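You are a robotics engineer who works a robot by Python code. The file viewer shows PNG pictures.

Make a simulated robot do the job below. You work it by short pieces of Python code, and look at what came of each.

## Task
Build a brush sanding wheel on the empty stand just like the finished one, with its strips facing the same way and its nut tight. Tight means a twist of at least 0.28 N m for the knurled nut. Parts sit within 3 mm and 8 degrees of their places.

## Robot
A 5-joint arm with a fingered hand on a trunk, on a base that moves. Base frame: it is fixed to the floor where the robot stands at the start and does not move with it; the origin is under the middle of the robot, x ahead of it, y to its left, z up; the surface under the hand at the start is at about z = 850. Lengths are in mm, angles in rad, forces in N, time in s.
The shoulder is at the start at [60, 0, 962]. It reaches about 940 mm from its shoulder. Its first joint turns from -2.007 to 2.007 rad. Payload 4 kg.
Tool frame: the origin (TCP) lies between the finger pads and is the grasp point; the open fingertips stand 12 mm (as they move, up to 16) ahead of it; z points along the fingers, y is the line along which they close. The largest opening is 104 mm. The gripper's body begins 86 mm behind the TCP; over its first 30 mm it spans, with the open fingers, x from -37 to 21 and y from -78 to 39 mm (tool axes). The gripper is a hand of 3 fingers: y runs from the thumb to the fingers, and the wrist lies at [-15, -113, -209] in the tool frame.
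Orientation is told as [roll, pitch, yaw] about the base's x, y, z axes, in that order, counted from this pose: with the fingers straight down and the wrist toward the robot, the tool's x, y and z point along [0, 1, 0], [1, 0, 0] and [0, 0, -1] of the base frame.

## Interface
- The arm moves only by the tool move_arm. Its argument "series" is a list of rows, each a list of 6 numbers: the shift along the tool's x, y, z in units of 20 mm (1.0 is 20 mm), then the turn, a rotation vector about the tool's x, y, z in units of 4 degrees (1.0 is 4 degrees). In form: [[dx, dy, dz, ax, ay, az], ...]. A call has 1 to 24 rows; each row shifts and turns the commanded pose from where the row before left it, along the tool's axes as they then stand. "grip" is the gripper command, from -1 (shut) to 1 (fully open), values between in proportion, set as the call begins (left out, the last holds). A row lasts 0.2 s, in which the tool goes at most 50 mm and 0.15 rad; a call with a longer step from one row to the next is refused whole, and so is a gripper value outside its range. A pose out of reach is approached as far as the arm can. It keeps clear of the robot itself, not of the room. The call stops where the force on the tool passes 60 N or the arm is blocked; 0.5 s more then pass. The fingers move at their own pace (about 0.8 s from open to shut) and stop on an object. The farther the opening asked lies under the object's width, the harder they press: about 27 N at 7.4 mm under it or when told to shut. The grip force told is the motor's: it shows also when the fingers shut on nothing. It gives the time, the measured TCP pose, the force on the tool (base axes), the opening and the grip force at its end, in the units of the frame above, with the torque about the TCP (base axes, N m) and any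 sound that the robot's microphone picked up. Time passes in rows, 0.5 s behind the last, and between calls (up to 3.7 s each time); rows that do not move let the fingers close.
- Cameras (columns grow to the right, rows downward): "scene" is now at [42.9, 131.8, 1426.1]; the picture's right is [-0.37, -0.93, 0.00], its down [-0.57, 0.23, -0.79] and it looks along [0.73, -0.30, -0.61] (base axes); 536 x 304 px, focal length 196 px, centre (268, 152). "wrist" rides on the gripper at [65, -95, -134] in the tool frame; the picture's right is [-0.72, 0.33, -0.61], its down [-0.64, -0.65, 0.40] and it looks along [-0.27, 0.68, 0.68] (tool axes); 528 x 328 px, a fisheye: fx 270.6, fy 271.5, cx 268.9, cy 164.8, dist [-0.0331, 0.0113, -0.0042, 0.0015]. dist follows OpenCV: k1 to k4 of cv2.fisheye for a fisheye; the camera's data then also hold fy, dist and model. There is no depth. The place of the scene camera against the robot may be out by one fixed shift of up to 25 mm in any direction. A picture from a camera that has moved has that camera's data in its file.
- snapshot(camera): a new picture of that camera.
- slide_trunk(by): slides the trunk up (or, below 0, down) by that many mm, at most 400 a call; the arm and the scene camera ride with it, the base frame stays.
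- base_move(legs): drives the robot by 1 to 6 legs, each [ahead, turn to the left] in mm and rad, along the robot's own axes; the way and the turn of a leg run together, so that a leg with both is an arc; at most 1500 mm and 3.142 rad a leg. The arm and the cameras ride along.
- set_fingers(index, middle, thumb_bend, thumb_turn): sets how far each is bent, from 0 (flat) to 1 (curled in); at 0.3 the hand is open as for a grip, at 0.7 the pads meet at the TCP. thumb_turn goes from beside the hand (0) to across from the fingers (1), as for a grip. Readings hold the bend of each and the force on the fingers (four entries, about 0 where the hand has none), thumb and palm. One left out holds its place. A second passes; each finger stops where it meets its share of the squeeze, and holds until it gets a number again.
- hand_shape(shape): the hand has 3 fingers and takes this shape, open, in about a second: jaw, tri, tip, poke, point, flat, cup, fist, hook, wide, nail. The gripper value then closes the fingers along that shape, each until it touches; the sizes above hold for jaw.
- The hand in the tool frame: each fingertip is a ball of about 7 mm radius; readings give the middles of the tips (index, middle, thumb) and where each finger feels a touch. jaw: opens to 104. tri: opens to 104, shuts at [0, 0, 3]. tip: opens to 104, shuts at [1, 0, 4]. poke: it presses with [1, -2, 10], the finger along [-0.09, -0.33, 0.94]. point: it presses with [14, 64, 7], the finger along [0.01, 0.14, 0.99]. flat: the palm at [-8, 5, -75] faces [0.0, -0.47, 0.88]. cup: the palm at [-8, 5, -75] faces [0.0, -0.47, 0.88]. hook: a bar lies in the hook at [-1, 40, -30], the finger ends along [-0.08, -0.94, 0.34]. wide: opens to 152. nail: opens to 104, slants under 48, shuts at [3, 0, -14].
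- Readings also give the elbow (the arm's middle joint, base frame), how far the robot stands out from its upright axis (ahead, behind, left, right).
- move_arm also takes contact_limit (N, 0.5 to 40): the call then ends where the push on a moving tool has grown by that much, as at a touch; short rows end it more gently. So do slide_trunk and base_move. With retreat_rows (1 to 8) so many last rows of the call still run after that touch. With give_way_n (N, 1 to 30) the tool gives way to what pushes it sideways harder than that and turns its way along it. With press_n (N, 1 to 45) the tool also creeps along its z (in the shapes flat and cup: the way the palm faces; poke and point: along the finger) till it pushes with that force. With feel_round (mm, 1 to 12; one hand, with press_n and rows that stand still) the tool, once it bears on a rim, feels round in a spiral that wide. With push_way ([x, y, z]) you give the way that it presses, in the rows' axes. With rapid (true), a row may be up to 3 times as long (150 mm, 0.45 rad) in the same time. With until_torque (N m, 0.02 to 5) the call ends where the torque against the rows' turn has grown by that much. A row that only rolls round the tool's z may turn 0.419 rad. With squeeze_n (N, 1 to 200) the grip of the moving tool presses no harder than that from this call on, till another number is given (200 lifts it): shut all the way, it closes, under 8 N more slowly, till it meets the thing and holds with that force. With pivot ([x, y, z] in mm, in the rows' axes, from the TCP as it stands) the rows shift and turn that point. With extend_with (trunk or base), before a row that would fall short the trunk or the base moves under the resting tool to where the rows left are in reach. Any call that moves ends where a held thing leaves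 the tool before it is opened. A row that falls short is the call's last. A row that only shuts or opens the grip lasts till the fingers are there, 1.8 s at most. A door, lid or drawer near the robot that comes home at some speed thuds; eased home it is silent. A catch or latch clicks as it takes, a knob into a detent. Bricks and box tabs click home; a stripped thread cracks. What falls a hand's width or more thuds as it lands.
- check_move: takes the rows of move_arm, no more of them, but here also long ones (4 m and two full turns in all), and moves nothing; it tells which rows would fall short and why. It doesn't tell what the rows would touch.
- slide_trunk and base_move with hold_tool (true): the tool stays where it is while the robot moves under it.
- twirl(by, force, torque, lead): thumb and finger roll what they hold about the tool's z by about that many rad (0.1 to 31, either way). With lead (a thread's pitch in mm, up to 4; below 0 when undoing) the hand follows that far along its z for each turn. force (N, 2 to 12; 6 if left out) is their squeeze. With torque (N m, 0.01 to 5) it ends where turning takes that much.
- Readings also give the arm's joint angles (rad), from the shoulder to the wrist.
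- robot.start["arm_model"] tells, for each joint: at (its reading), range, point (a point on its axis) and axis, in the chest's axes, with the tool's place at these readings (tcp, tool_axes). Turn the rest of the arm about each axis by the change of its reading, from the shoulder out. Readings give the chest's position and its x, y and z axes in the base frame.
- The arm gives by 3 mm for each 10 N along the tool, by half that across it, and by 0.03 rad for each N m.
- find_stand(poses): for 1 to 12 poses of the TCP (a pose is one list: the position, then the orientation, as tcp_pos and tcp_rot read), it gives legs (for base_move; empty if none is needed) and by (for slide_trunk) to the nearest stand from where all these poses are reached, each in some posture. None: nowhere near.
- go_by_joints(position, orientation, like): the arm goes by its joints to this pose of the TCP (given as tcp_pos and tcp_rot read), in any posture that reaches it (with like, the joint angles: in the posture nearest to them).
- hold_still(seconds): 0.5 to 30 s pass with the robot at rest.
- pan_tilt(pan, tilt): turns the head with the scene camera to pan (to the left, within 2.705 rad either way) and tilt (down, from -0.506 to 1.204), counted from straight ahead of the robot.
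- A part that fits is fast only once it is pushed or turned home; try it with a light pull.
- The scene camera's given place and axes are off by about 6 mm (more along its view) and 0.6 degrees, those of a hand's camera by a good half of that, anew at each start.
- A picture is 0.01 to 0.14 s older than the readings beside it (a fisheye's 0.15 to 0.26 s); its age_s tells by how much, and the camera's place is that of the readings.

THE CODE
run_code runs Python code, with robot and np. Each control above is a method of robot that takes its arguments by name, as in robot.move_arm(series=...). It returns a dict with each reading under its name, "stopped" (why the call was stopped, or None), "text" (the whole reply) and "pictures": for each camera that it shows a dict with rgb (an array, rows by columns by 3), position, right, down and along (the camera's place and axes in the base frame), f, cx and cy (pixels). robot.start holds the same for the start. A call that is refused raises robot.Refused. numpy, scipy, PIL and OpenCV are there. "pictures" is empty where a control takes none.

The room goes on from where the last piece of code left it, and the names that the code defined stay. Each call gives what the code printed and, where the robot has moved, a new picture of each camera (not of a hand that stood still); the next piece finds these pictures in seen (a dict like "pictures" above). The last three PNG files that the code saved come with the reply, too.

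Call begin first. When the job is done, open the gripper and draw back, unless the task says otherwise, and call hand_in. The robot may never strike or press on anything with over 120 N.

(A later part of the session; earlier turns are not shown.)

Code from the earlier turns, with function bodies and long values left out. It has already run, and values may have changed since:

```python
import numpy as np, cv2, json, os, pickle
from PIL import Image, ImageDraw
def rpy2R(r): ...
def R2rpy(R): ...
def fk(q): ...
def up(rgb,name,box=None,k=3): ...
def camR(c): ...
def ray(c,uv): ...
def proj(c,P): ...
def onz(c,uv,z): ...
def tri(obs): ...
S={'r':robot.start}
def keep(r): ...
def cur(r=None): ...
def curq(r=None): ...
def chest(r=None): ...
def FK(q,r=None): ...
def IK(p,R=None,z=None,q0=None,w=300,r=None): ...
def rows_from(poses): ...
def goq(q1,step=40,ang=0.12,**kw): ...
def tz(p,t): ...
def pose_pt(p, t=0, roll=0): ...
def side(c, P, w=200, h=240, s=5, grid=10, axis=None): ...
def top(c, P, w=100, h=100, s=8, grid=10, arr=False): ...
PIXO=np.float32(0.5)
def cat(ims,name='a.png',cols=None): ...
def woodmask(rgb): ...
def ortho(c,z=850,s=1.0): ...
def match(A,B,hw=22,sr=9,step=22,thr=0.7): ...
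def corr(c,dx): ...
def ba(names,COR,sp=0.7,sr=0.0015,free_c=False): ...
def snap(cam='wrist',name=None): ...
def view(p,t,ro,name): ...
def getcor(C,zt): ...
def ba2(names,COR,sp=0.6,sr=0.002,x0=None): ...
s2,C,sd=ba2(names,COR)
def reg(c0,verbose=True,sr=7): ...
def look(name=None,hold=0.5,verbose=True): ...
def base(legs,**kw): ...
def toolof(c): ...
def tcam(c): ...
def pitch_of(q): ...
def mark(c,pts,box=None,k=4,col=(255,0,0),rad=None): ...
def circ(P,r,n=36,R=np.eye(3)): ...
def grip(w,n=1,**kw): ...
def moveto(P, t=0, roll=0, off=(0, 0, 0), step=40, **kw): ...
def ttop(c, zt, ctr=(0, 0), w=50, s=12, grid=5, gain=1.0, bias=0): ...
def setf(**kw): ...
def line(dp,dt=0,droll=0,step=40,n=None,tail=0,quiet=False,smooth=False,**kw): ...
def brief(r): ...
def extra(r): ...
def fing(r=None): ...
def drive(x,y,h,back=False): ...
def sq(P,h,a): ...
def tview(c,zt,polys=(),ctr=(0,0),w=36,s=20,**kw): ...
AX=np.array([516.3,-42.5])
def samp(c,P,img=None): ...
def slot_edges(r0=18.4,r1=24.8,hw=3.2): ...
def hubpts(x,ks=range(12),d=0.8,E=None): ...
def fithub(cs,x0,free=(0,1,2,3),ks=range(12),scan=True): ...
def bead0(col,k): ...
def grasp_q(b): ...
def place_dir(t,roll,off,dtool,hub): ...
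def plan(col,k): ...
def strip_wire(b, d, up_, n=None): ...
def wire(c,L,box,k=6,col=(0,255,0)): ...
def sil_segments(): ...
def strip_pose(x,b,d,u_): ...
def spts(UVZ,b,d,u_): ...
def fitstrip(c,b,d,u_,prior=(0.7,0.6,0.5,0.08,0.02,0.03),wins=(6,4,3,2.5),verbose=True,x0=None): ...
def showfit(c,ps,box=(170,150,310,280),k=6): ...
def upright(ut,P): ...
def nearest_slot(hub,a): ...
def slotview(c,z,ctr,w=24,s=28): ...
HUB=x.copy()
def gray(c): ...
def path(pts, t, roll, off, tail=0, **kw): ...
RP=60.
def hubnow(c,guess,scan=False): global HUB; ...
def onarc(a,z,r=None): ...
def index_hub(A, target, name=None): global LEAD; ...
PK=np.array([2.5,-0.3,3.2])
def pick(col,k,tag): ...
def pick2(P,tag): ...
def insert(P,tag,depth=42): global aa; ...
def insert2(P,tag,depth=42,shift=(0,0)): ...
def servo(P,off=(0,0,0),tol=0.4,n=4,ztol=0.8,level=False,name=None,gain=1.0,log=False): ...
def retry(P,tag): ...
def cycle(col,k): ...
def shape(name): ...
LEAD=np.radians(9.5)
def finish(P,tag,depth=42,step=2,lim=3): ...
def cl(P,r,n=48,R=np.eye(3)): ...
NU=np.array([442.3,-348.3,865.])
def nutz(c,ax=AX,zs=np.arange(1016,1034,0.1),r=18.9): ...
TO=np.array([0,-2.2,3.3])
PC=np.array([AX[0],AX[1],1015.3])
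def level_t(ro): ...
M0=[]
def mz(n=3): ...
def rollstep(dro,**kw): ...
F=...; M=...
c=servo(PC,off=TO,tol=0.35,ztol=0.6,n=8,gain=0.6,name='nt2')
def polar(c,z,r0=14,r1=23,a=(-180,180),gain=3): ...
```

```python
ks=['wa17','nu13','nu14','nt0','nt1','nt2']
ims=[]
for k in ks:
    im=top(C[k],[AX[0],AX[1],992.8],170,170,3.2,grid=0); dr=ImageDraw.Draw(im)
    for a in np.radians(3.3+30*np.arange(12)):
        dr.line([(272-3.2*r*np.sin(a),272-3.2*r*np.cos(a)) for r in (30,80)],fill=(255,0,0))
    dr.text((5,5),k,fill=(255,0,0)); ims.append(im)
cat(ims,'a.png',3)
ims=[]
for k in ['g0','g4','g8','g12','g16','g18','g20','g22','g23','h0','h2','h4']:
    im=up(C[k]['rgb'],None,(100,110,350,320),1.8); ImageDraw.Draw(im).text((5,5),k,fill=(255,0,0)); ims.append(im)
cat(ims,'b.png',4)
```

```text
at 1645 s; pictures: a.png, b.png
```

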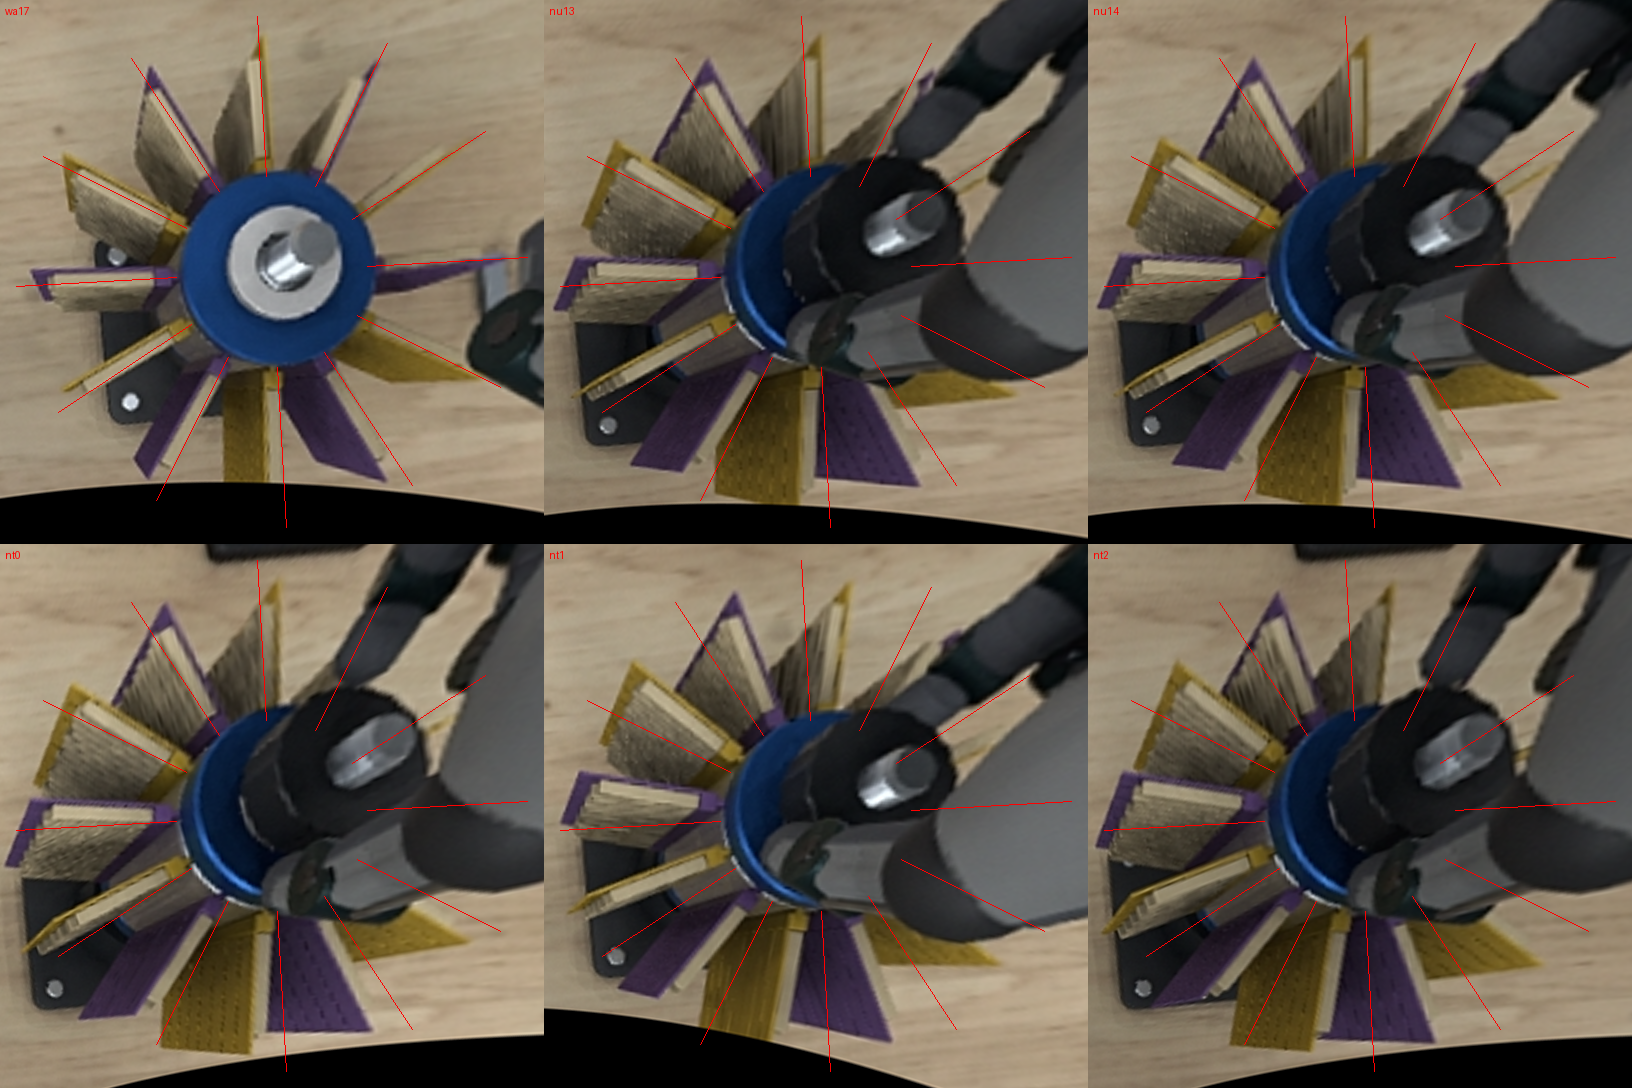

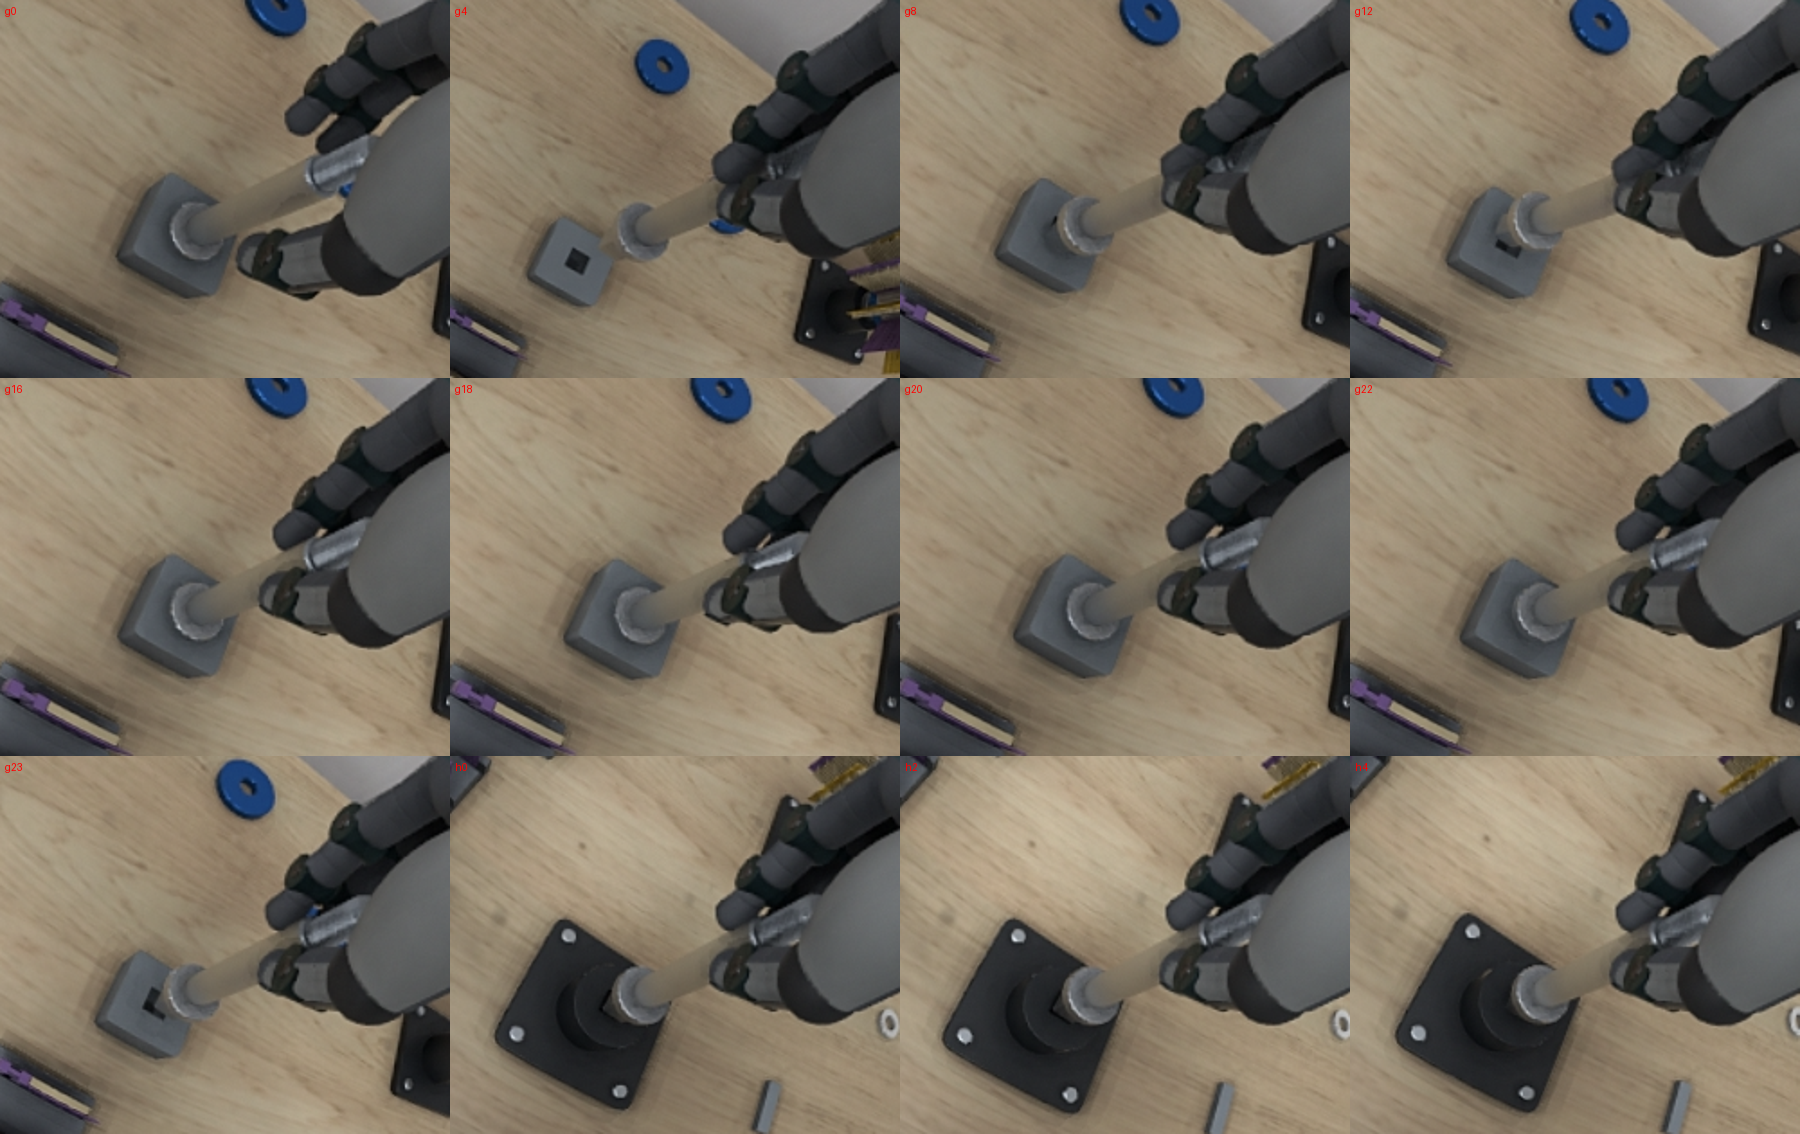

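```python
def wheel_angle(c,ax=None,guess=None,z=992.8):
    ax=AX if ax is None else ax
    img=np.asarray(c['rgb']).astype(float)+8; L=np.log(img)
    yel=np.clip((L[...,1]-L[...,2]-0.45)/0.5,0,1); pur=np.clip((np.minimum(L[...,2],L[...,0])-L[...,1]-0.03)/0.15,0,1)
    br=np.log(img.mean(2))
    A=np.radians(np.arange(-30,30,0.25))+(guess or 0); sc=[]
    U,V=np.meshgrid([31.0,32.5,34.0],[-2,-1,0,1,2]); U=U.ravel(); V=V.ravel()
    U2=np.r_[np.full(3,37.5),np.linspace(40,62,6)]; V2=np.r_[[0,0.5,1.0],np.full(6,0.5)]
    for a in A:
        s=0
        for k in range(12):
            b=a+k*np.pi/6; M=np.array([[np.cos(b),np.sin(b),0],[-np.sin(b),np.cos(b),0]]); im=(yel,pur)[k%2]
            o=np.r_[ax[:2],z]
            s+=samp(c,o+np.c_[U,V]@M,im).mean()*(1-samp(c,o+np.c_[U2,V2]@M,im).mean())
        sc.append(s)
    sc=np.array(sc); w=np.clip(sc-0.85*sc.max(),0,None); return (A*w).sum()/w.sum(),sc.max()
for k in ['fin1','f2k','wa17','nu13','nu14','nt0','nt1','nt2']:
    a,s=wheel_angle(C[k]); print(k,'%.1f %.1f'%(np.degrees(a),s))
print(RP,PK,np.degrees(LEAD))
```

```text
fin1 3.6 9.3
f2k 3.4 6.5
wa17 2.7 6.0
nu13 -0.8 4.9
nu14 -1.7 5.0
nt0 -1.2 4.3
nt1 -8.0 5.0
nt2 -7.8 4.3
60.0 [ 2.5 -0.3  3.2] 9.5
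at 1645 s; pictures: none, as the robot has not moved
```

```python
moveto(PC,level_t(0.2),0.2,off=TO,n=8,contact_limit=4,quiet=True)
c=servo(PC,off=TO,tol=0.35,ztol=0.6,n=8,gain=0.6,name='nt3')
grip(0,n=5,squeeze_n=30); keep(robot.hold_still(seconds=4)); fing(); print(S['r'].get('touch'))
M,F=mz(); print('start',M,F)
for i in range(12):
    r=rollstep(-0.04); M,F=mz(2); c=look(None,hold=0,verbose=False)
    print('roll %.3f'%curq()[4],'Mz %.3f'%M[2],'wheel %.1f'%np.degrees(wheel_angle(c)[0]),'F',F,'ff',[S['r']['finger forces'][k] for k in (0,4)],'tips',S['r']['fingertips'][0],S['r']['fingertips'][2])
    if abs(M[2])>0.6 or np.linalg.norm(F)>15 or r['stopped']: break
c=look('nt4'); up(c['rgb'],'a.png',(170,130,350,310),4)
```

```text
servo err [ 0.054 -0.117 -0.01 ] it 4 nreg 170 rpy [ 0.122  0.    -0.646]
w 30.4 gf 26.8 ff [26.6, 0.1, 26.2, 0.1] tips [[-1.3, 20.5, 3.0], [-8.2, -1.7, -58.9], [0.9, -26.7, 3.6]] Fm [-1.17, -0.94, 0.03] M [0.01, 0.04, 0.19]
[[-0.6, 17.8, 3.9], None, [1.2, -21.7, 3.1]]
start [-0.001  0.001  0.151] [-1.723 -1.783 -0.01 ]
roll 0.161 Mz 0.040 wheel -9.0 F [-1.345 -1.725  0.29 ] ff [25.3, 25.4] tips [-0.5, 20.7, 4.1] [1.2, -26.1, 3.1]
roll 0.122 Mz -0.051 wheel -7.2 F [ 0.085 -0.365  0.445] ff [25.1, 24.7] tips [-0.5, 20.7, 4.1] [1.0, -26.8, 4.1]
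roll 0.080 Mz -0.064 wheel -3.8 F [0.34  0.355 0.255] ff [25.6, 25.9] tips [-0.5, 20.7, 4.1] [0.6, -27.3, 3.4]
roll 0.038 Mz -0.140 wheel -3.4 F [ 0.855  1.955 -0.01 ] ff [25.6, 25.9] tips [-0.5, 20.7, 4.1] [0.9, -27.0, 3.0]
roll 0.000 Mz -0.201 wheel -2.9 F [-0.66   0.075 -0.02 ] ff [25.4, 26.6] tips [-0.5, 20.7, 4.1] [0.9, -27.0, 3.0]
roll -0.037 Mz -0.216 wheel -2.0 F [-0.32   1.925  0.16 ] ff [25.3, 26.5] tips [-0.5, 20.7, 4.1] [0.9, -27.0, 3.0]
roll -0.073 Mz -0.266 wheel -1.0 F [-0.225  1.955  0.285] ff [25.7, 26.6] tips [-0.5, 20.7, 4.1] [0.9, -27.0, 3.0]
roll -0.113 Mz -0.249 wheel -0.1 F [0.09  2.79  0.025] ff [26.1, 27.0] tips [-0.5, 20.7, 4.1] [0.1, -27.1, 2.7]
roll -0.154 Mz -0.221 wheel 0.7 F [-0.75   2.155 -0.035] ff [26.0, 27.5] tips [-0.5, 20.7, 4.1] [-0.7, -27.0, 2.2]
roll -0.192 Mz -0.213 wheel 1.4 F [-1.52  1.03 -0.23] ff [25.4, 27.0] tips [-0.5, 20.7, 4.1] [-0.7, -27.0, 2.2]
roll -0.236 Mz -0.185 wheel 2.2 F [-2.19  0.2   0.15] ff [24.8, 26.8] tips [-0.5, 20.7, 4.1] [-0.7, -27.0, 2.2]
roll -0.274 Mz -0.176 wheel 2.7 F [-2.36 -0.46  0.24] ff [24.7, 27.0] tips [-0.5, 20.7, 4.1] [0.1, -27.0, 3.1]
reg n 136 dx [-1.047  0.519 -0.671  0.026 -0.077  0.004] med 0.05425691017968859
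at 1680 s; pictures: scene, wrist, a.png
```

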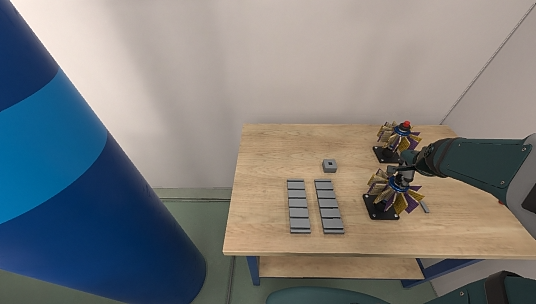

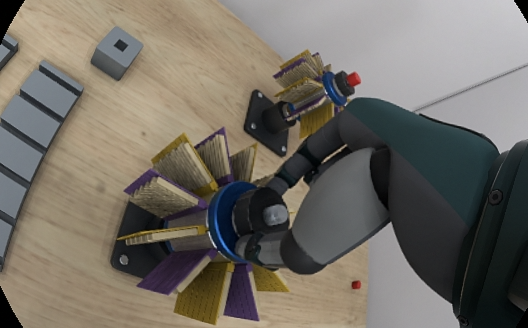

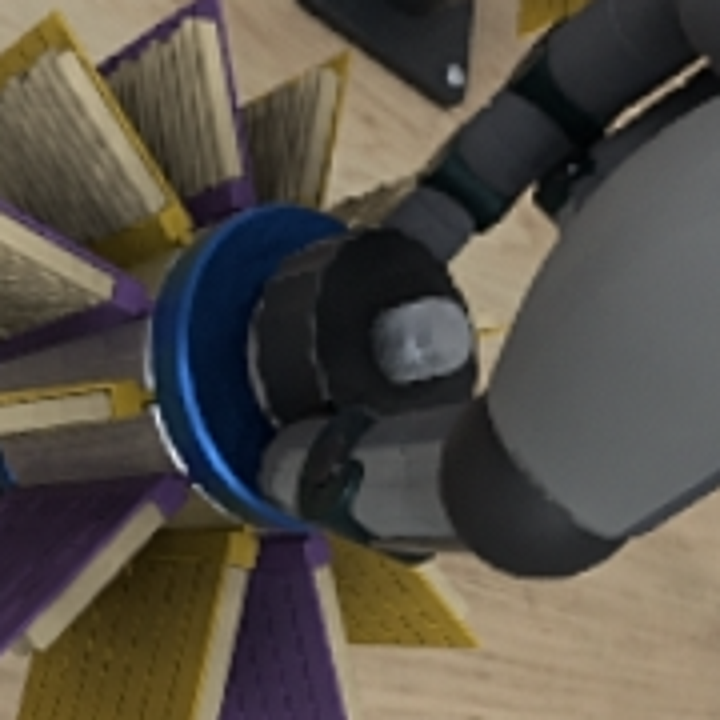

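```python
grip(50,n=4); keep(robot.hold_still(seconds=0.6)); fing()
line([0,0,45],step=10,contact_limit=4,quiet=True)
def index2(target,base=-120,lim=8):
    a0=None
    c=look(verbose=False); w=wheel_angle(c,guess=S.get('w',0))[0]; A=w+np.radians(base); a0=A-np.radians(15.5)
    moveto(onarc(a0,1075),0,0,off=PK,step=15,smooth=True,quiet=True)
    shape('poke')
    moveto(onarc(a0,1012),0,0,off=PK,step=12,smooth=True,quiet=True)
    c=servo(onarc(a0,1008),off=PK,tol=1.0,ztol=2,n=2)
    r=line([0,0,-21],step=5,contact_limit=2.5,quiet=True)
    if r['stopped']: return
    for it in range(6):
        c=look(verbose=False); p,R=toolof(c); f=p+R@PK; af=np.arctan2(f[1]-HUB[1],f[0]-HUB[0])
        w=wheel_angle(c,guess=w)[0]; print(' wheel %.1f finger %.1f'%(np.degrees(w),np.degrees(af)),'F',S['r']['mean force'])
        if w>target-np.radians(1.2): break
        a1=af+min(np.radians(10),target-w+(np.radians(5) if it==0 else 0))
        n=max(1,int(np.ceil(abs(a1-af)*RP/2)))
        r=path([f]+[onarc(a,987) for a in np.linspace(af,a1,n+1)[1:]],0,0,PK,tail=1,contact_limit=lim)
        if r['stopped']: break
    c=look(verbose=False); p,R=toolof(c); f=p+R@PK; af=np.arctan2(f[1]-HUB[1],f[0]-HUB[0]); b=af-np.radians(4.5)
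    path([f,onarc(b,987),onarc(b,997),onarc(b,1020),onarc(b,1050),onarc(b,1075)],0,0,PK)
    c=look('ix',verbose=False); S['w']=wheel_angle(c,guess=w)[0]; print('wheel now %.1f'%np.degrees(S['w']))
    top(c,[AX[0],AX[1],992.8],170,170,4.5).save('a.png')
index2(np.radians(22))
```

```text
w 50.2 gf 0.0 ff [0.1, 0.1, 0.0, 0.0] tips [[-0.5, 32.0, 4.2], [-7.7, -3.8, -46.6], [0.3, -34.1, 3.9]] Fm [-0.3, -0.2, -0.29] M [0.0, -0.02, 0.03]
servo err [ 0.242  0.481 -0.061] it 1 nreg 119 rpy [-0.001 -0.001 -0.617]
 wheel 3.0 finger -132.6 F [-0.27, -0.13, 0.03]
 wheel 3.9 finger -123.2 F [-0.84, 0.63, 0.41]
 wheel 14.7 finger -113.4 F [-2.03, 0.67, 1.04]
 wheel 21.4 finger -105.8 F [-2.09, 0.36, 0.76]
wheel now 21.5
at 1704 s; pictures: scene, wrist, a.png
```

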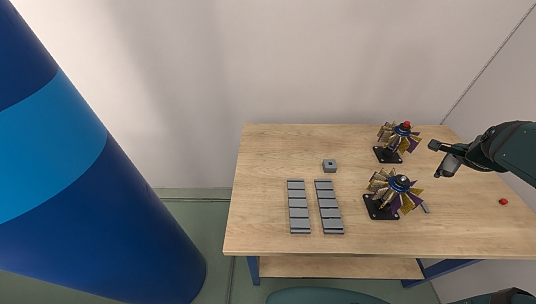

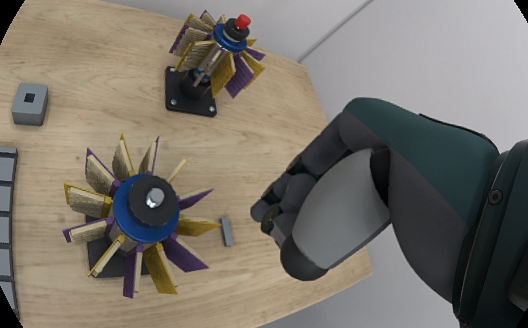

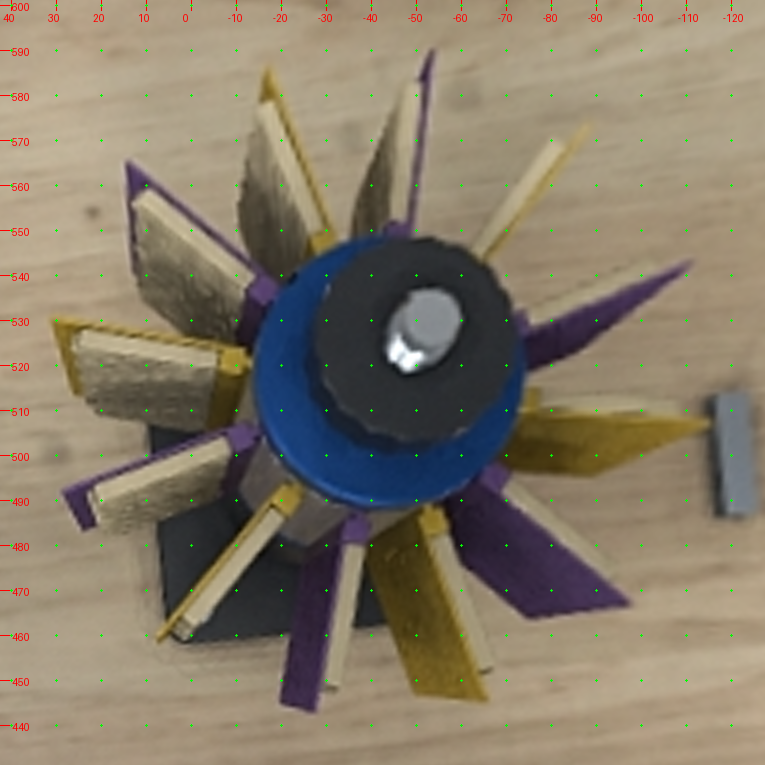

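```python
keep(robot.hand_shape(shape='tip')); keep(robot.hold_still(seconds=2)); grip(50,n=4); keep(robot.hold_still(seconds=1)); fing()
T=np.array(S['r']['fingertips']); assert abs(T[0,0])<2.5 and abs(T[2,0])<2.5 and T[2,1]<-28 and T[0,1]>28
moveto(PC+[0,0,50],level_t(-0.25),-0.25,off=TO,step=15,smooth=True,quiet=True)
c=servo(PC+[0,0,50],off=TO,tol=1,ztol=2,n=2)
r=line([0,0,-50],step=6,contact_limit=3,quiet=True)
def stroke(target,r0=-0.25,n=13):
    moveto(PC,level_t(r0),r0,off=TO,n=8,contact_limit=4,quiet=True)
    c=servo(PC,off=TO,tol=0.35,ztol=0.6,n=8,gain=0.6)
    grip(0,n=5,squeeze_n=30); keep(robot.hold_still(seconds=4)); fing()
    log=[]
    for i in range(n):
        r=rollstep(0.04); M,F=mz(3); c=look(None,hold=0,verbose=False); S['w']=wheel_angle(c,guess=S['w'])[0]; log.append(M[2])
        print('roll %.3f'%curq()[4],'Mz %.3f'%M[2],'wheel %.1f'%np.degrees(S['w']),'F',F,'ff',[S['r']['finger forces'][k] for k in (0,4)],'tips',S['r']['fingertips'][0],S['r']['fingertips'][2])
        if M[2]>target or np.linalg.norm(F)>15 or r['stopped']: break
    if M[2]>target: print('held',mz(6)[0])
    grip(50,n=5); keep(robot.hold_still(seconds=0.8)); fing()
    return max(log)
if not r['stopped']: print(stroke(0.44))
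```

```text
w 49.6 gf 0.0 ff [0.0, 0.0, 0.0, 0.0] tips [[0.1, 32.5, 3.3], [-8.8, -3.0, -47.1], [-0.4, -33.3, 2.4]] Fm [-0.14, 0.21, 0.07] M [0.01, 0.03, 0.01]
servo err [-0.647  0.261  0.457] it 0 nreg 221 rpy [-0.151  0.    -0.251]
servo err [-0.008  0.33  -0.197] it 2 nreg 145 rpy [-0.151  0.001 -0.251]
w 27.9 gf 27.2 ff [26.9, 0.0, 27.0, 0.0] tips [[-0.5, 20.7, 4.1], [-8.9, -1.6, -58.2], [-0.3, -26.8, 2.9]] Fm [-0.22, -0.47, 0.07] M [0.04, 0.05, 0.0]
roll -0.220 Mz 0.014 wheel 16.7 F [-0.3    0.463  0.267] ff [27.1, 27.4] tips [-0.5, 20.7, 4.1] [-0.3, -26.8, 2.9]
roll -0.178 Mz 0.110 wheel 16.3 F [0.99  1.323 0.177] ff [27.9, 27.2] tips [-0.9, 21.0, 4.2] [-1.1, -26.6, 3.9]
roll -0.138 Mz 0.136 wheel 15.8 F [ 0.807  0.887 -0.163] ff [27.3, 27.0] tips [-0.9, 21.0, 4.2] [-1.2, -26.3, 3.1]
roll -0.098 Mz 0.188 wheel 14.9 F [-0.04   0.697 -0.023] ff [27.2, 27.6] tips [-0.9, 21.0, 4.2] [-0.1, -27.1, 3.9]
roll -0.059 Mz 0.193 wheel 14.0 F [-0.413  1.757 -0.047] ff [26.3, 27.4] tips [0.1, 21.1, 4.1] [-0.1, -27.1, 3.9]
roll -0.021 Mz 0.185 wheel 13.2 F [ 0.667  0.54  -0.287] ff [27.7, 27.2] tips [0.1, 21.1, 4.1] [-0.1, -27.1, 3.9]
roll 0.019 Mz 0.200 wheel 12.3 F [ 0.333  1.3   -0.013] ff [27.0, 27.5] tips [0.1, 21.1, 4.1] [-0.1, -27.1, 3.9]
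roll 0.056 Mz 0.195 wheel 11.7 F [ 0.513  2.343 -0.103] ff [27.2, 27.8] tips [0.1, 21.1, 4.1] [-1.0, -26.2, 3.4]
roll 0.099 Mz 0.203 wheel 10.9 F [0.027 1.93  0.087] ff [26.7, 27.5] tips [-1.2, 20.9, 4.3] [1.1, -27.1, 2.7]
roll 0.138 Mz 0.203 wheel 9.7 F [-0.157  1.823 -0.107] ff [25.8, 27.0] tips [-1.2, 20.9, 4.3] [0.1, -27.0, 2.6]
roll 0.180 Mz 0.236 wheel 9.1 F [ 0.447  3.437 -0.513] ff [25.8, 27.2] tips [0.4, 20.6, 3.4] [0.1, -27.0, 2.6]
roll 0.218 Mz 0.215 wheel 8.1 F [ 0.193  2.997 -0.477] ff [25.9, 27.4] tips [0.4, 20.6, 3.4] [-0.4, -27.1, 2.6]
roll 0.257 Mz 0.215 wheel 7.4 F [-0.137  3.727 -0.793] ff [25.6, 27.7] tips [0.4, 20.6, 3.4] [-1.5, -27.3, 3.0]
w 50.6 gf 0.0 ff [0.1, 0.0, 0.0, 0.1] tips [[-0.1, 31.3, 4.0], [-8.1, -3.3, -47.5], [0.3, -32.9, 2.9]] Fm [0.24, 0.23, 0.05] M [-0.02, 0.01, -0.01]
0.23611157834169247
at 1757 s; pictures: scene, wrist
```

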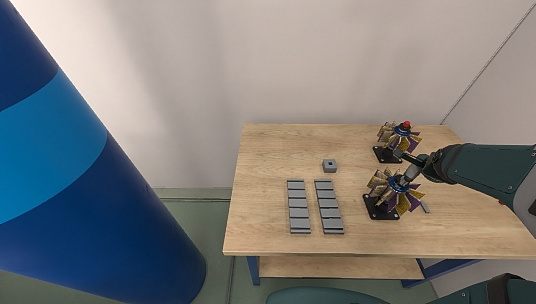

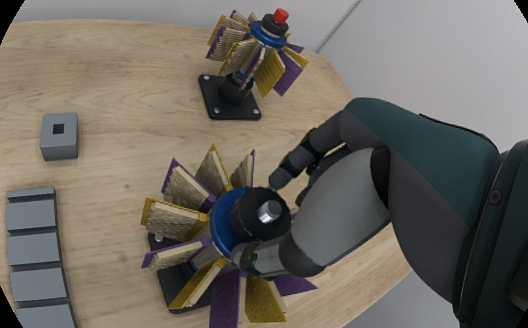

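```python
def edge_r(c,ctr,z,A):
    img=np.asarray(c['rgb']).astype(float).mean(2); rr=np.linspace(16.5,21.5,41)
    pts=np.c_[(ctr[0]+np.outer(np.cos(A),rr)).ravel(),(ctr[1]+np.outer(np.sin(A),rr)).ravel(),np.full(len(A)*41,z)]
    v=samp(c,pts,img).reshape(len(A),41); lo=v[:,:6].mean(1); hi=v[:,-6:].mean(1)
    al=np.clip((v-lo[:,None])/np.maximum(hi-lo,1)[:,None],0,1)
    return 21.5-np.trapezoid(al,rr,axis=1),hi-lo
def spectrum(c,ctr,z,Ns,half=80):
    d=np.array(ctr[:2])-c['position'][:2]; a0=np.arctan2(d[1],d[0]); A=a0+np.radians(np.arange(-half,half,0.5))
    r,con=edge_r(c,ctr,z,A); w=np.clip((con-15)/40,0,1); out=[]
    for N in Ns:
        X=np.c_[np.cos(N*A),np.sin(N*A),np.ones_like(A),np.cos(A),np.sin(A),np.cos(2*A),np.sin(2*A),np.cos(4*A),np.sin(4*A)]
        s=np.linalg.lstsq(X*w[:,None],r*w,rcond=None)[0]; out.append((np.hypot(s[0],s[1]),np.degrees(np.arctan2(s[1],s[0]))/N))
    return np.array(out)
Ns=np.arange(12,40)
for k,ctr,z in (('nu0',NU,865),('nu2',NU,865),('nu3',NU,865),('ix',AX,1022.3),('nt0',AX,1022.3)):
    o=spectrum(C[k],ctr,z,Ns); i=np.argsort(-o[:,0])[:4]; print(k,[(Ns[j],round(o[j,0],3),round(o[j,1],1)) for j in i])
c=look('nt5'); print(nutz(c))
```

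```text
nu0 [(np.int64(18), np.float64(0.265), np.float64(1.2)), (np.int64(17), np.float64(0.198), np.float64(5.9)), (np.int64(19), np.float64(0.157), np.float64(-2.6)), (np.int64(15), np.float64(0.083), np.float64(3.9))]
nu2 [(np.int64(18), np.float64(0.271), np.float64(2.3)), (np.int64(17), np.float64(0.216), np.float64(7.5)), (np.int64(19), np.float64(0.207), np.float64(-2.3)), (np.int64(20), np.float64(0.096), np.float64(-7.0))]
nu3 [(np.int64(18), np.float64(0.312), np.float64(1.6)), (np.int64(19), np.float64(0.277), np.float64(-3.3)), (np.int64(17), np.float64(0.275), np.float64(6.8)), (np.int64(20), np.float64(0.212), np.float64(-7.8))]
ix [(np.int64(18), np.float64(0.291), np.float64(-6.3)), (np.int64(19), np.float64(0.29), np.float64(-7.9)), (np.int64(17), np.float64(0.25), np.float64(-4.9)), (np.int64(20), np.float64(0.236), np.float64(8.5))]
nt0 [(np.int64(17), np.float64(0.237), np.float64(-6.9)), (np.int64(18), np.float64(0.232), np.float64(-9.4)), (np.int64(16), np.float64(0.207), np.float64(-3.9)), (np.int64(19), np.float64(0.187), np.float64(6.9))]
reg n 166 dx [ 0.722  0.661 -0.401 -0.192 -0.222  0.048] med 0.08325648682438214
(np.float64(1022.5000000000015), np.float64(0.7519877245280999))
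at 1757 s; pictures: scene, wrist
```

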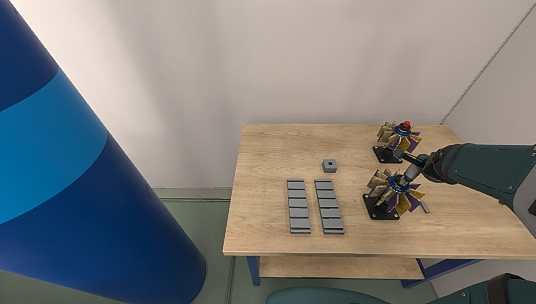

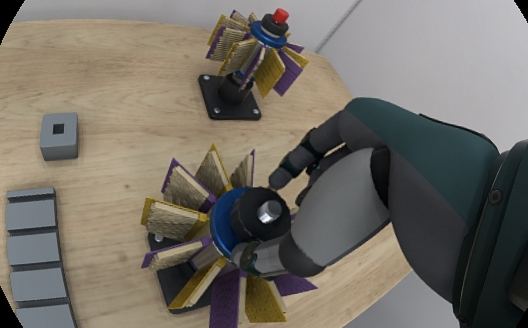

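```python
def nutang(c): 
    o=spectrum(c,AX,1022.4,[18],half=70)[0]; return o[1],o[0]
for k in ('nu13','nu14','nt0','nt1','nt2','nt3','nt4','ix','nt5'):
    print(k,'nut %.1f amp %.2f'%nutang(C[k]),'wheel %.1f'%np.degrees(wheel_angle(C[k],guess=0.1)[0]))
def stroke(target,r0=-0.25,n=13,d=0.04):
    moveto(PC,level_t(r0),r0,off=TO,n=8,contact_limit=4,quiet=True)
    c=servo(PC,off=TO,tol=0.35,ztol=0.6,n=8,gain=0.6); print('before: nut %.1f %.2f'%nutang(c))
    grip(0,n=5,squeeze_n=30); keep(robot.hold_still(seconds=4)); fing()
    log=[]
    for i in range(n):
        r=rollstep(d); m0=r['moment'][2]; M,F=mz(3); c=look(None,hold=0,verbose=False); S['w']=wheel_angle(c,guess=S['w'])[0]; log.append(M[2])
        print('roll %.3f'%curq()[4],'M0 %.2f Mz %.3f'%(m0,M[2]),'wheel %.1f'%np.degrees(S['w']),'nut %.1f %.2f'%nutang(c),'F',F,'Mxy',M[:2])
        if M[2]>target or np.linalg.norm(F)>15 or r['stopped']: break
    if M[2]>target: print('held',mz(6)[0])
    grip(50,n=5); keep(robot.hold_still(seconds=0.8)); c=look('st',verbose=False); print('after: nut %.1f %.2f'%nutang(c))
    return max(log)
print(stroke(0.42))
```

```text
nu13 nut 1.1 amp 0.32 wheel -0.8
nu14 nut -9.6 amp 0.28 wheel -1.7
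nt0 nut -9.7 amp 0.23 wheel -1.2
nt1 nut -1.6 amp 0.31 wheel -8.0
nt2 nut -1.7 amp 0.32 wheel -7.8
nt3 nut -1.0 amp 0.08 wheel -7.7
nt4 nut 0.7 amp 0.27 wheel 2.8
ix nut -6.3 amp 0.29 wheel 21.5
nt5 nut -4.8 amp 0.29 wheel 10.1
servo err [ 0.068  0.31  -0.193] it 2 nreg 145 rpy [-0.151  0.004 -0.251]
before: nut -5.3 0.29
w 31.3 gf 26.9 ff [24.9, 0.0, 26.0, 0.1] tips [[-0.7, 22.0, 3.1], [-8.9, -1.9, -58.0], [0.2, -25.8, 3.0]] Fm [-0.64, 0.88, -0.07] M [0.06, 0.04, 0.02]
roll -0.208 M0 0.02 Mz 0.016 wheel 9.8 nut -6.4 0.37 F [-0.787  1.103  0.087] Mxy [0.01  0.057]
roll -0.168 M0 0.05 Mz 0.071 wheel 8.9 nut -6.8 0.33 F [-0.5    0.667  0.573] Mxy [-0.002  0.014]
roll -0.129 M0 0.15 Mz 0.160 wheel 7.8 nut -7.1 0.25 F [-1.097  0.403  0.01 ] Mxy [-0.005 -0.03 ]
roll -0.091 M0 0.20 Mz 0.168 wheel 7.0 nut -7.7 0.24 F [-2.943  0.013  0.133] Mxy [-0.033 -0.023]
roll -0.051 M0 0.27 Mz 0.265 wheel 6.1 nut -7.9 0.26 F [-3.253 -2.643  0.107] Mxy [-0.068 -0.058]
roll -0.016 M0 0.25 Mz 0.272 wheel 5.1 nut 9.0 0.25 F [-2.893 -2.823  0.173] Mxy [-0.031 -0.03 ]
roll 0.024 M0 0.30 Mz 0.291 wheel 4.0 nut 4.3 0.24 F [-3.363 -3.07   0.5  ] Mxy [-0.05  -0.002]
roll 0.066 M0 0.33 Mz 0.280 wheel 2.8 nut 3.4 0.18 F [-3.483 -3.037  0.203] Mxy [-0.104 -0.039]
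roll 0.108 M0 0.27 Mz 0.280 wheel 1.9 nut 9.0 0.31 F [-0.77   0.66  -0.057] Mxy [-0.039 -0.092]
roll 0.157 M0 -0.01 Mz 0.175 wheel 13.0 nut -8.0 0.40 F [15.117  9.847  0.4  ] Mxy [-0.01   0.046]
after: nut -1.7 0.17
0.29050824997527475
at 1797 s; pictures: scene, wrist
```

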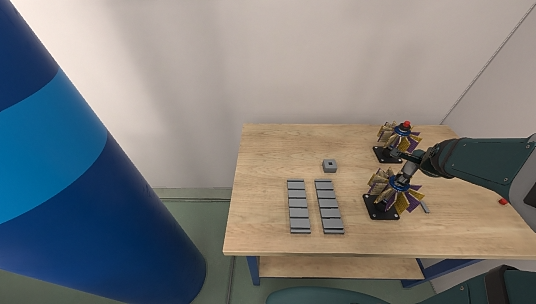

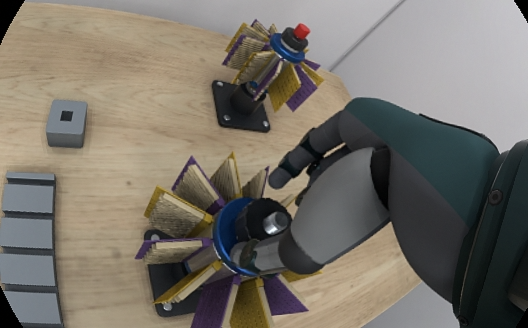

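```python
print(S['r']['text'])
c=look('nt6'); p,R=toolof(c); print('tips mid',p+R@TO,'PC',PC, R2rpy(R)); print(nutz(c),np.degrees(wheel_angle(c,guess=0.1)[0]))
ims=[wire(k,[cl([AX[0],AX[1],1022.4],19.2),cl([AX[0],AX[1],1001.9],29),cl([AX[0],AX[1],1032.7],5)],(130,140,330,328),4) for k in (C['nt5'],c)]
cat(ims,'a.png')
cat([top(k,[AX[0],AX[1]+20,859],160,160,4.5) for k in (C['nt5'],c)],'b.png')
```

```text
time_s: 1796.5
tcp_pos: [528.6, -44.3, 1020.3]
tcp_rot: [0.096, -0.011, -0.6]
contact_force: [-0.4, 1.1, 0.3]
mean force: [-1.51, 1.17, 0.57]
moment: [0.02, -0.03, -0.01]
gripper_width: 49.7
gripper_force: 0.0
shape: tip
bend: [0.5, 0.93, 0.51, 1.0]
finger forces: [0.0, 0.0, 0.1, 0.0, 1.6, 0.0]
fingertips: [[0.4, 31.8, 3.8], [-9.4, -3.9, -46.5], [0.2, -32.7, 3.4]]
touch: [-, -, [-2.4, -25.7, 3.1]]
joint angles: [0.476, -0.073, 0.0, 2.297, 0.0, 0.257, 0.159]
elbow: [144.2, 128.3, 1409.6]
trunk travel left (down, up): [-584.0, 406.0]
robot x, y, heading: [70.6, 133.0, 0.003]
stands out: [505.0, 286.0, 326.0, 326.0]
chest position: [70.9, 136.6, 1070.1]
chest axes: [[1.0, 0.0032, 0.0001], [-0.0032, 1.0, -0.0002], [-0.0001, 0.0002, 1.0]]
head pan, tilt: [0.101, 0.801]
reg n 186 dx [ 0.149 -0.458 -0.15  -0.117 -0.306  0.073] med 0.06713619421100248
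tips mid [ 526.54   -41.816 1017.085] PC [ 516.3  -42.5 1015.3] [ 0.098 -0.007 -0.6  ]
(np.float64(1026.5000000000023), np.float64(0.37117915443615795)) 3.72907676275208
at 1797 s; pictures: scene, wrist, a.png, b.png
```

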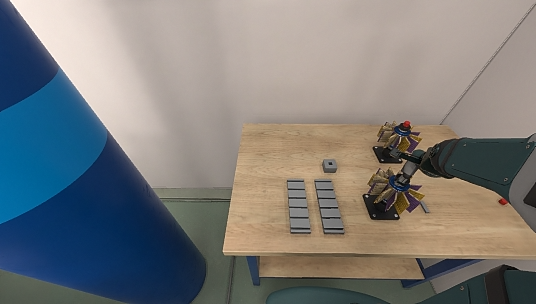

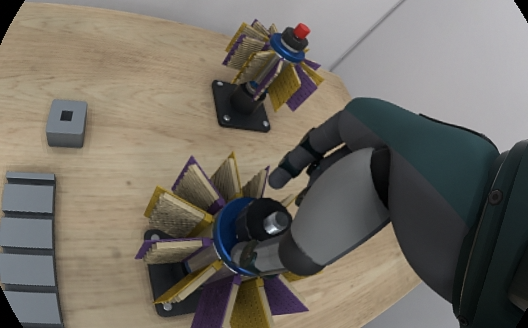

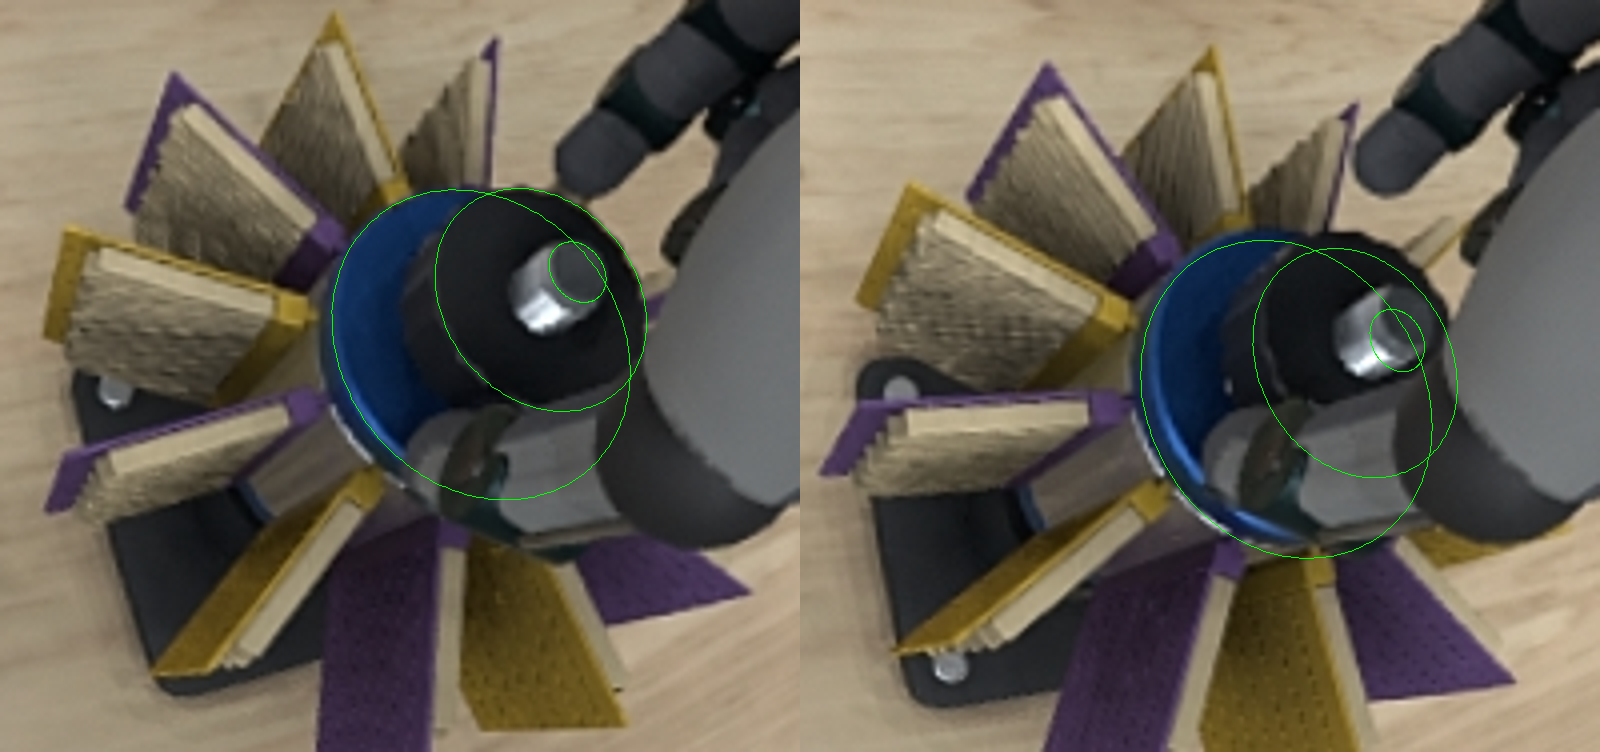

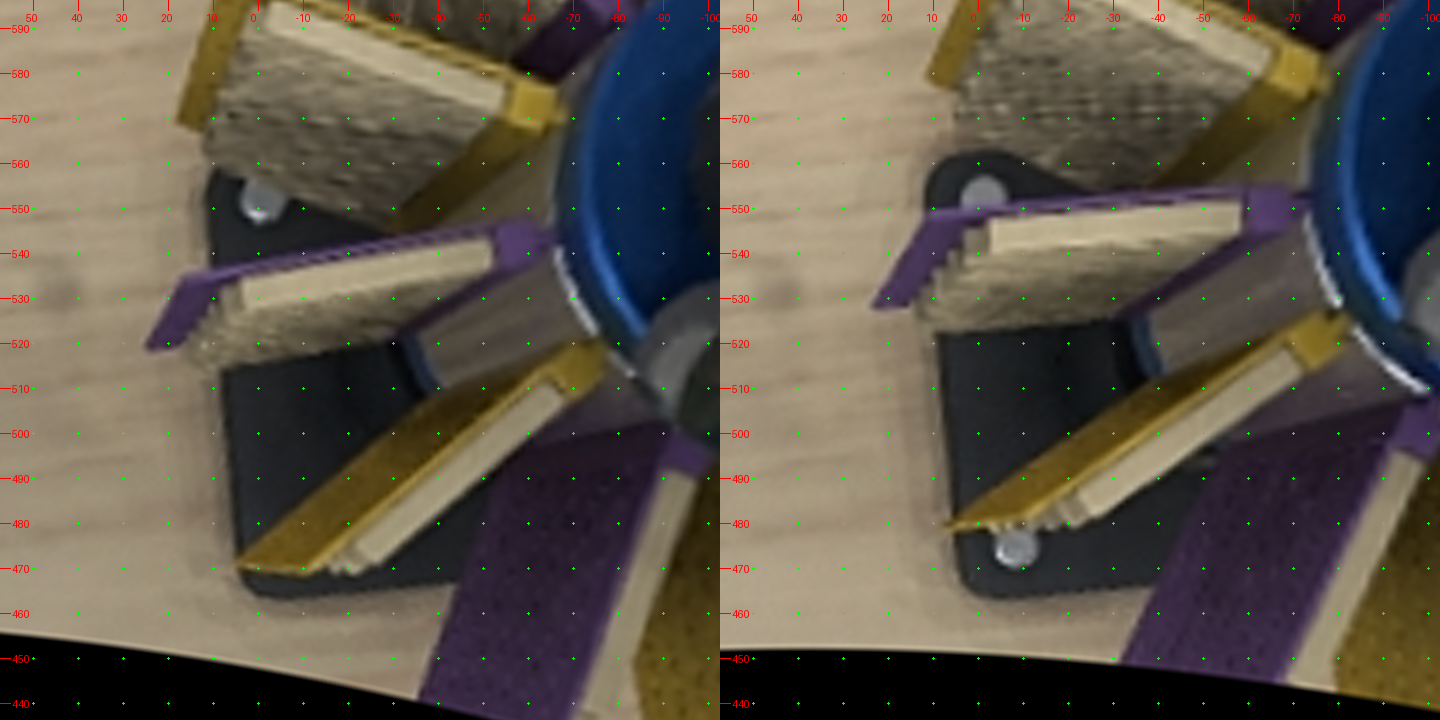

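```python
p,R=toolof(c); e=PC-(p+R@TO); print(e)
line([e[0],e[1],0],step=2,quiet=True); keep(robot.hold_still(seconds=0.6)); fing()
line([0,0,50],step=10,contact_limit=4,quiet=True)
moveto([AX[0]+5,AX[1]-40,1075],0,0,step=15,smooth=True,quiet=True)
c=look('nt7'); S['w']=wheel_angle(c,guess=0.05)[0]; print(nutz(c),np.degrees(S['w']),nutang(c))
cat([wire(c,[cl([AX[0],AX[1],1022.4],19.2),cl([AX[0],AX[1],1001.9],29),cl([AX[0],AX[1],1032.7],5)],(60,120,260,320),4),top(c,[AX[0],AX[1],992.8],170,170,4.7)],'a.png')
```

```text
[-10.24   -0.684  -1.785]
w 49.6 gf 0.0 ff [0.0, 0.0, 0.1, 0.0] tips [[0.4, 31.8, 3.8], [-9.4, -3.9, -46.5], [-0.3, -32.0, 2.9]] Fm [0.08, 0.08, 0.22] M [0.0, -0.01, 0.01]
reg n 224 dx [ 0.2   -0.735 -0.593 -0.146 -0.295  0.179] med 0.08046260561561525
(np.float64(1022.6000000000015), np.float64(0.5708672738000665)) 4.27631879438007 (np.float64(-8.425907098350706), np.float64(0.2967489649148869))
at 1803 s; pictures: scene, wrist, a.png
```

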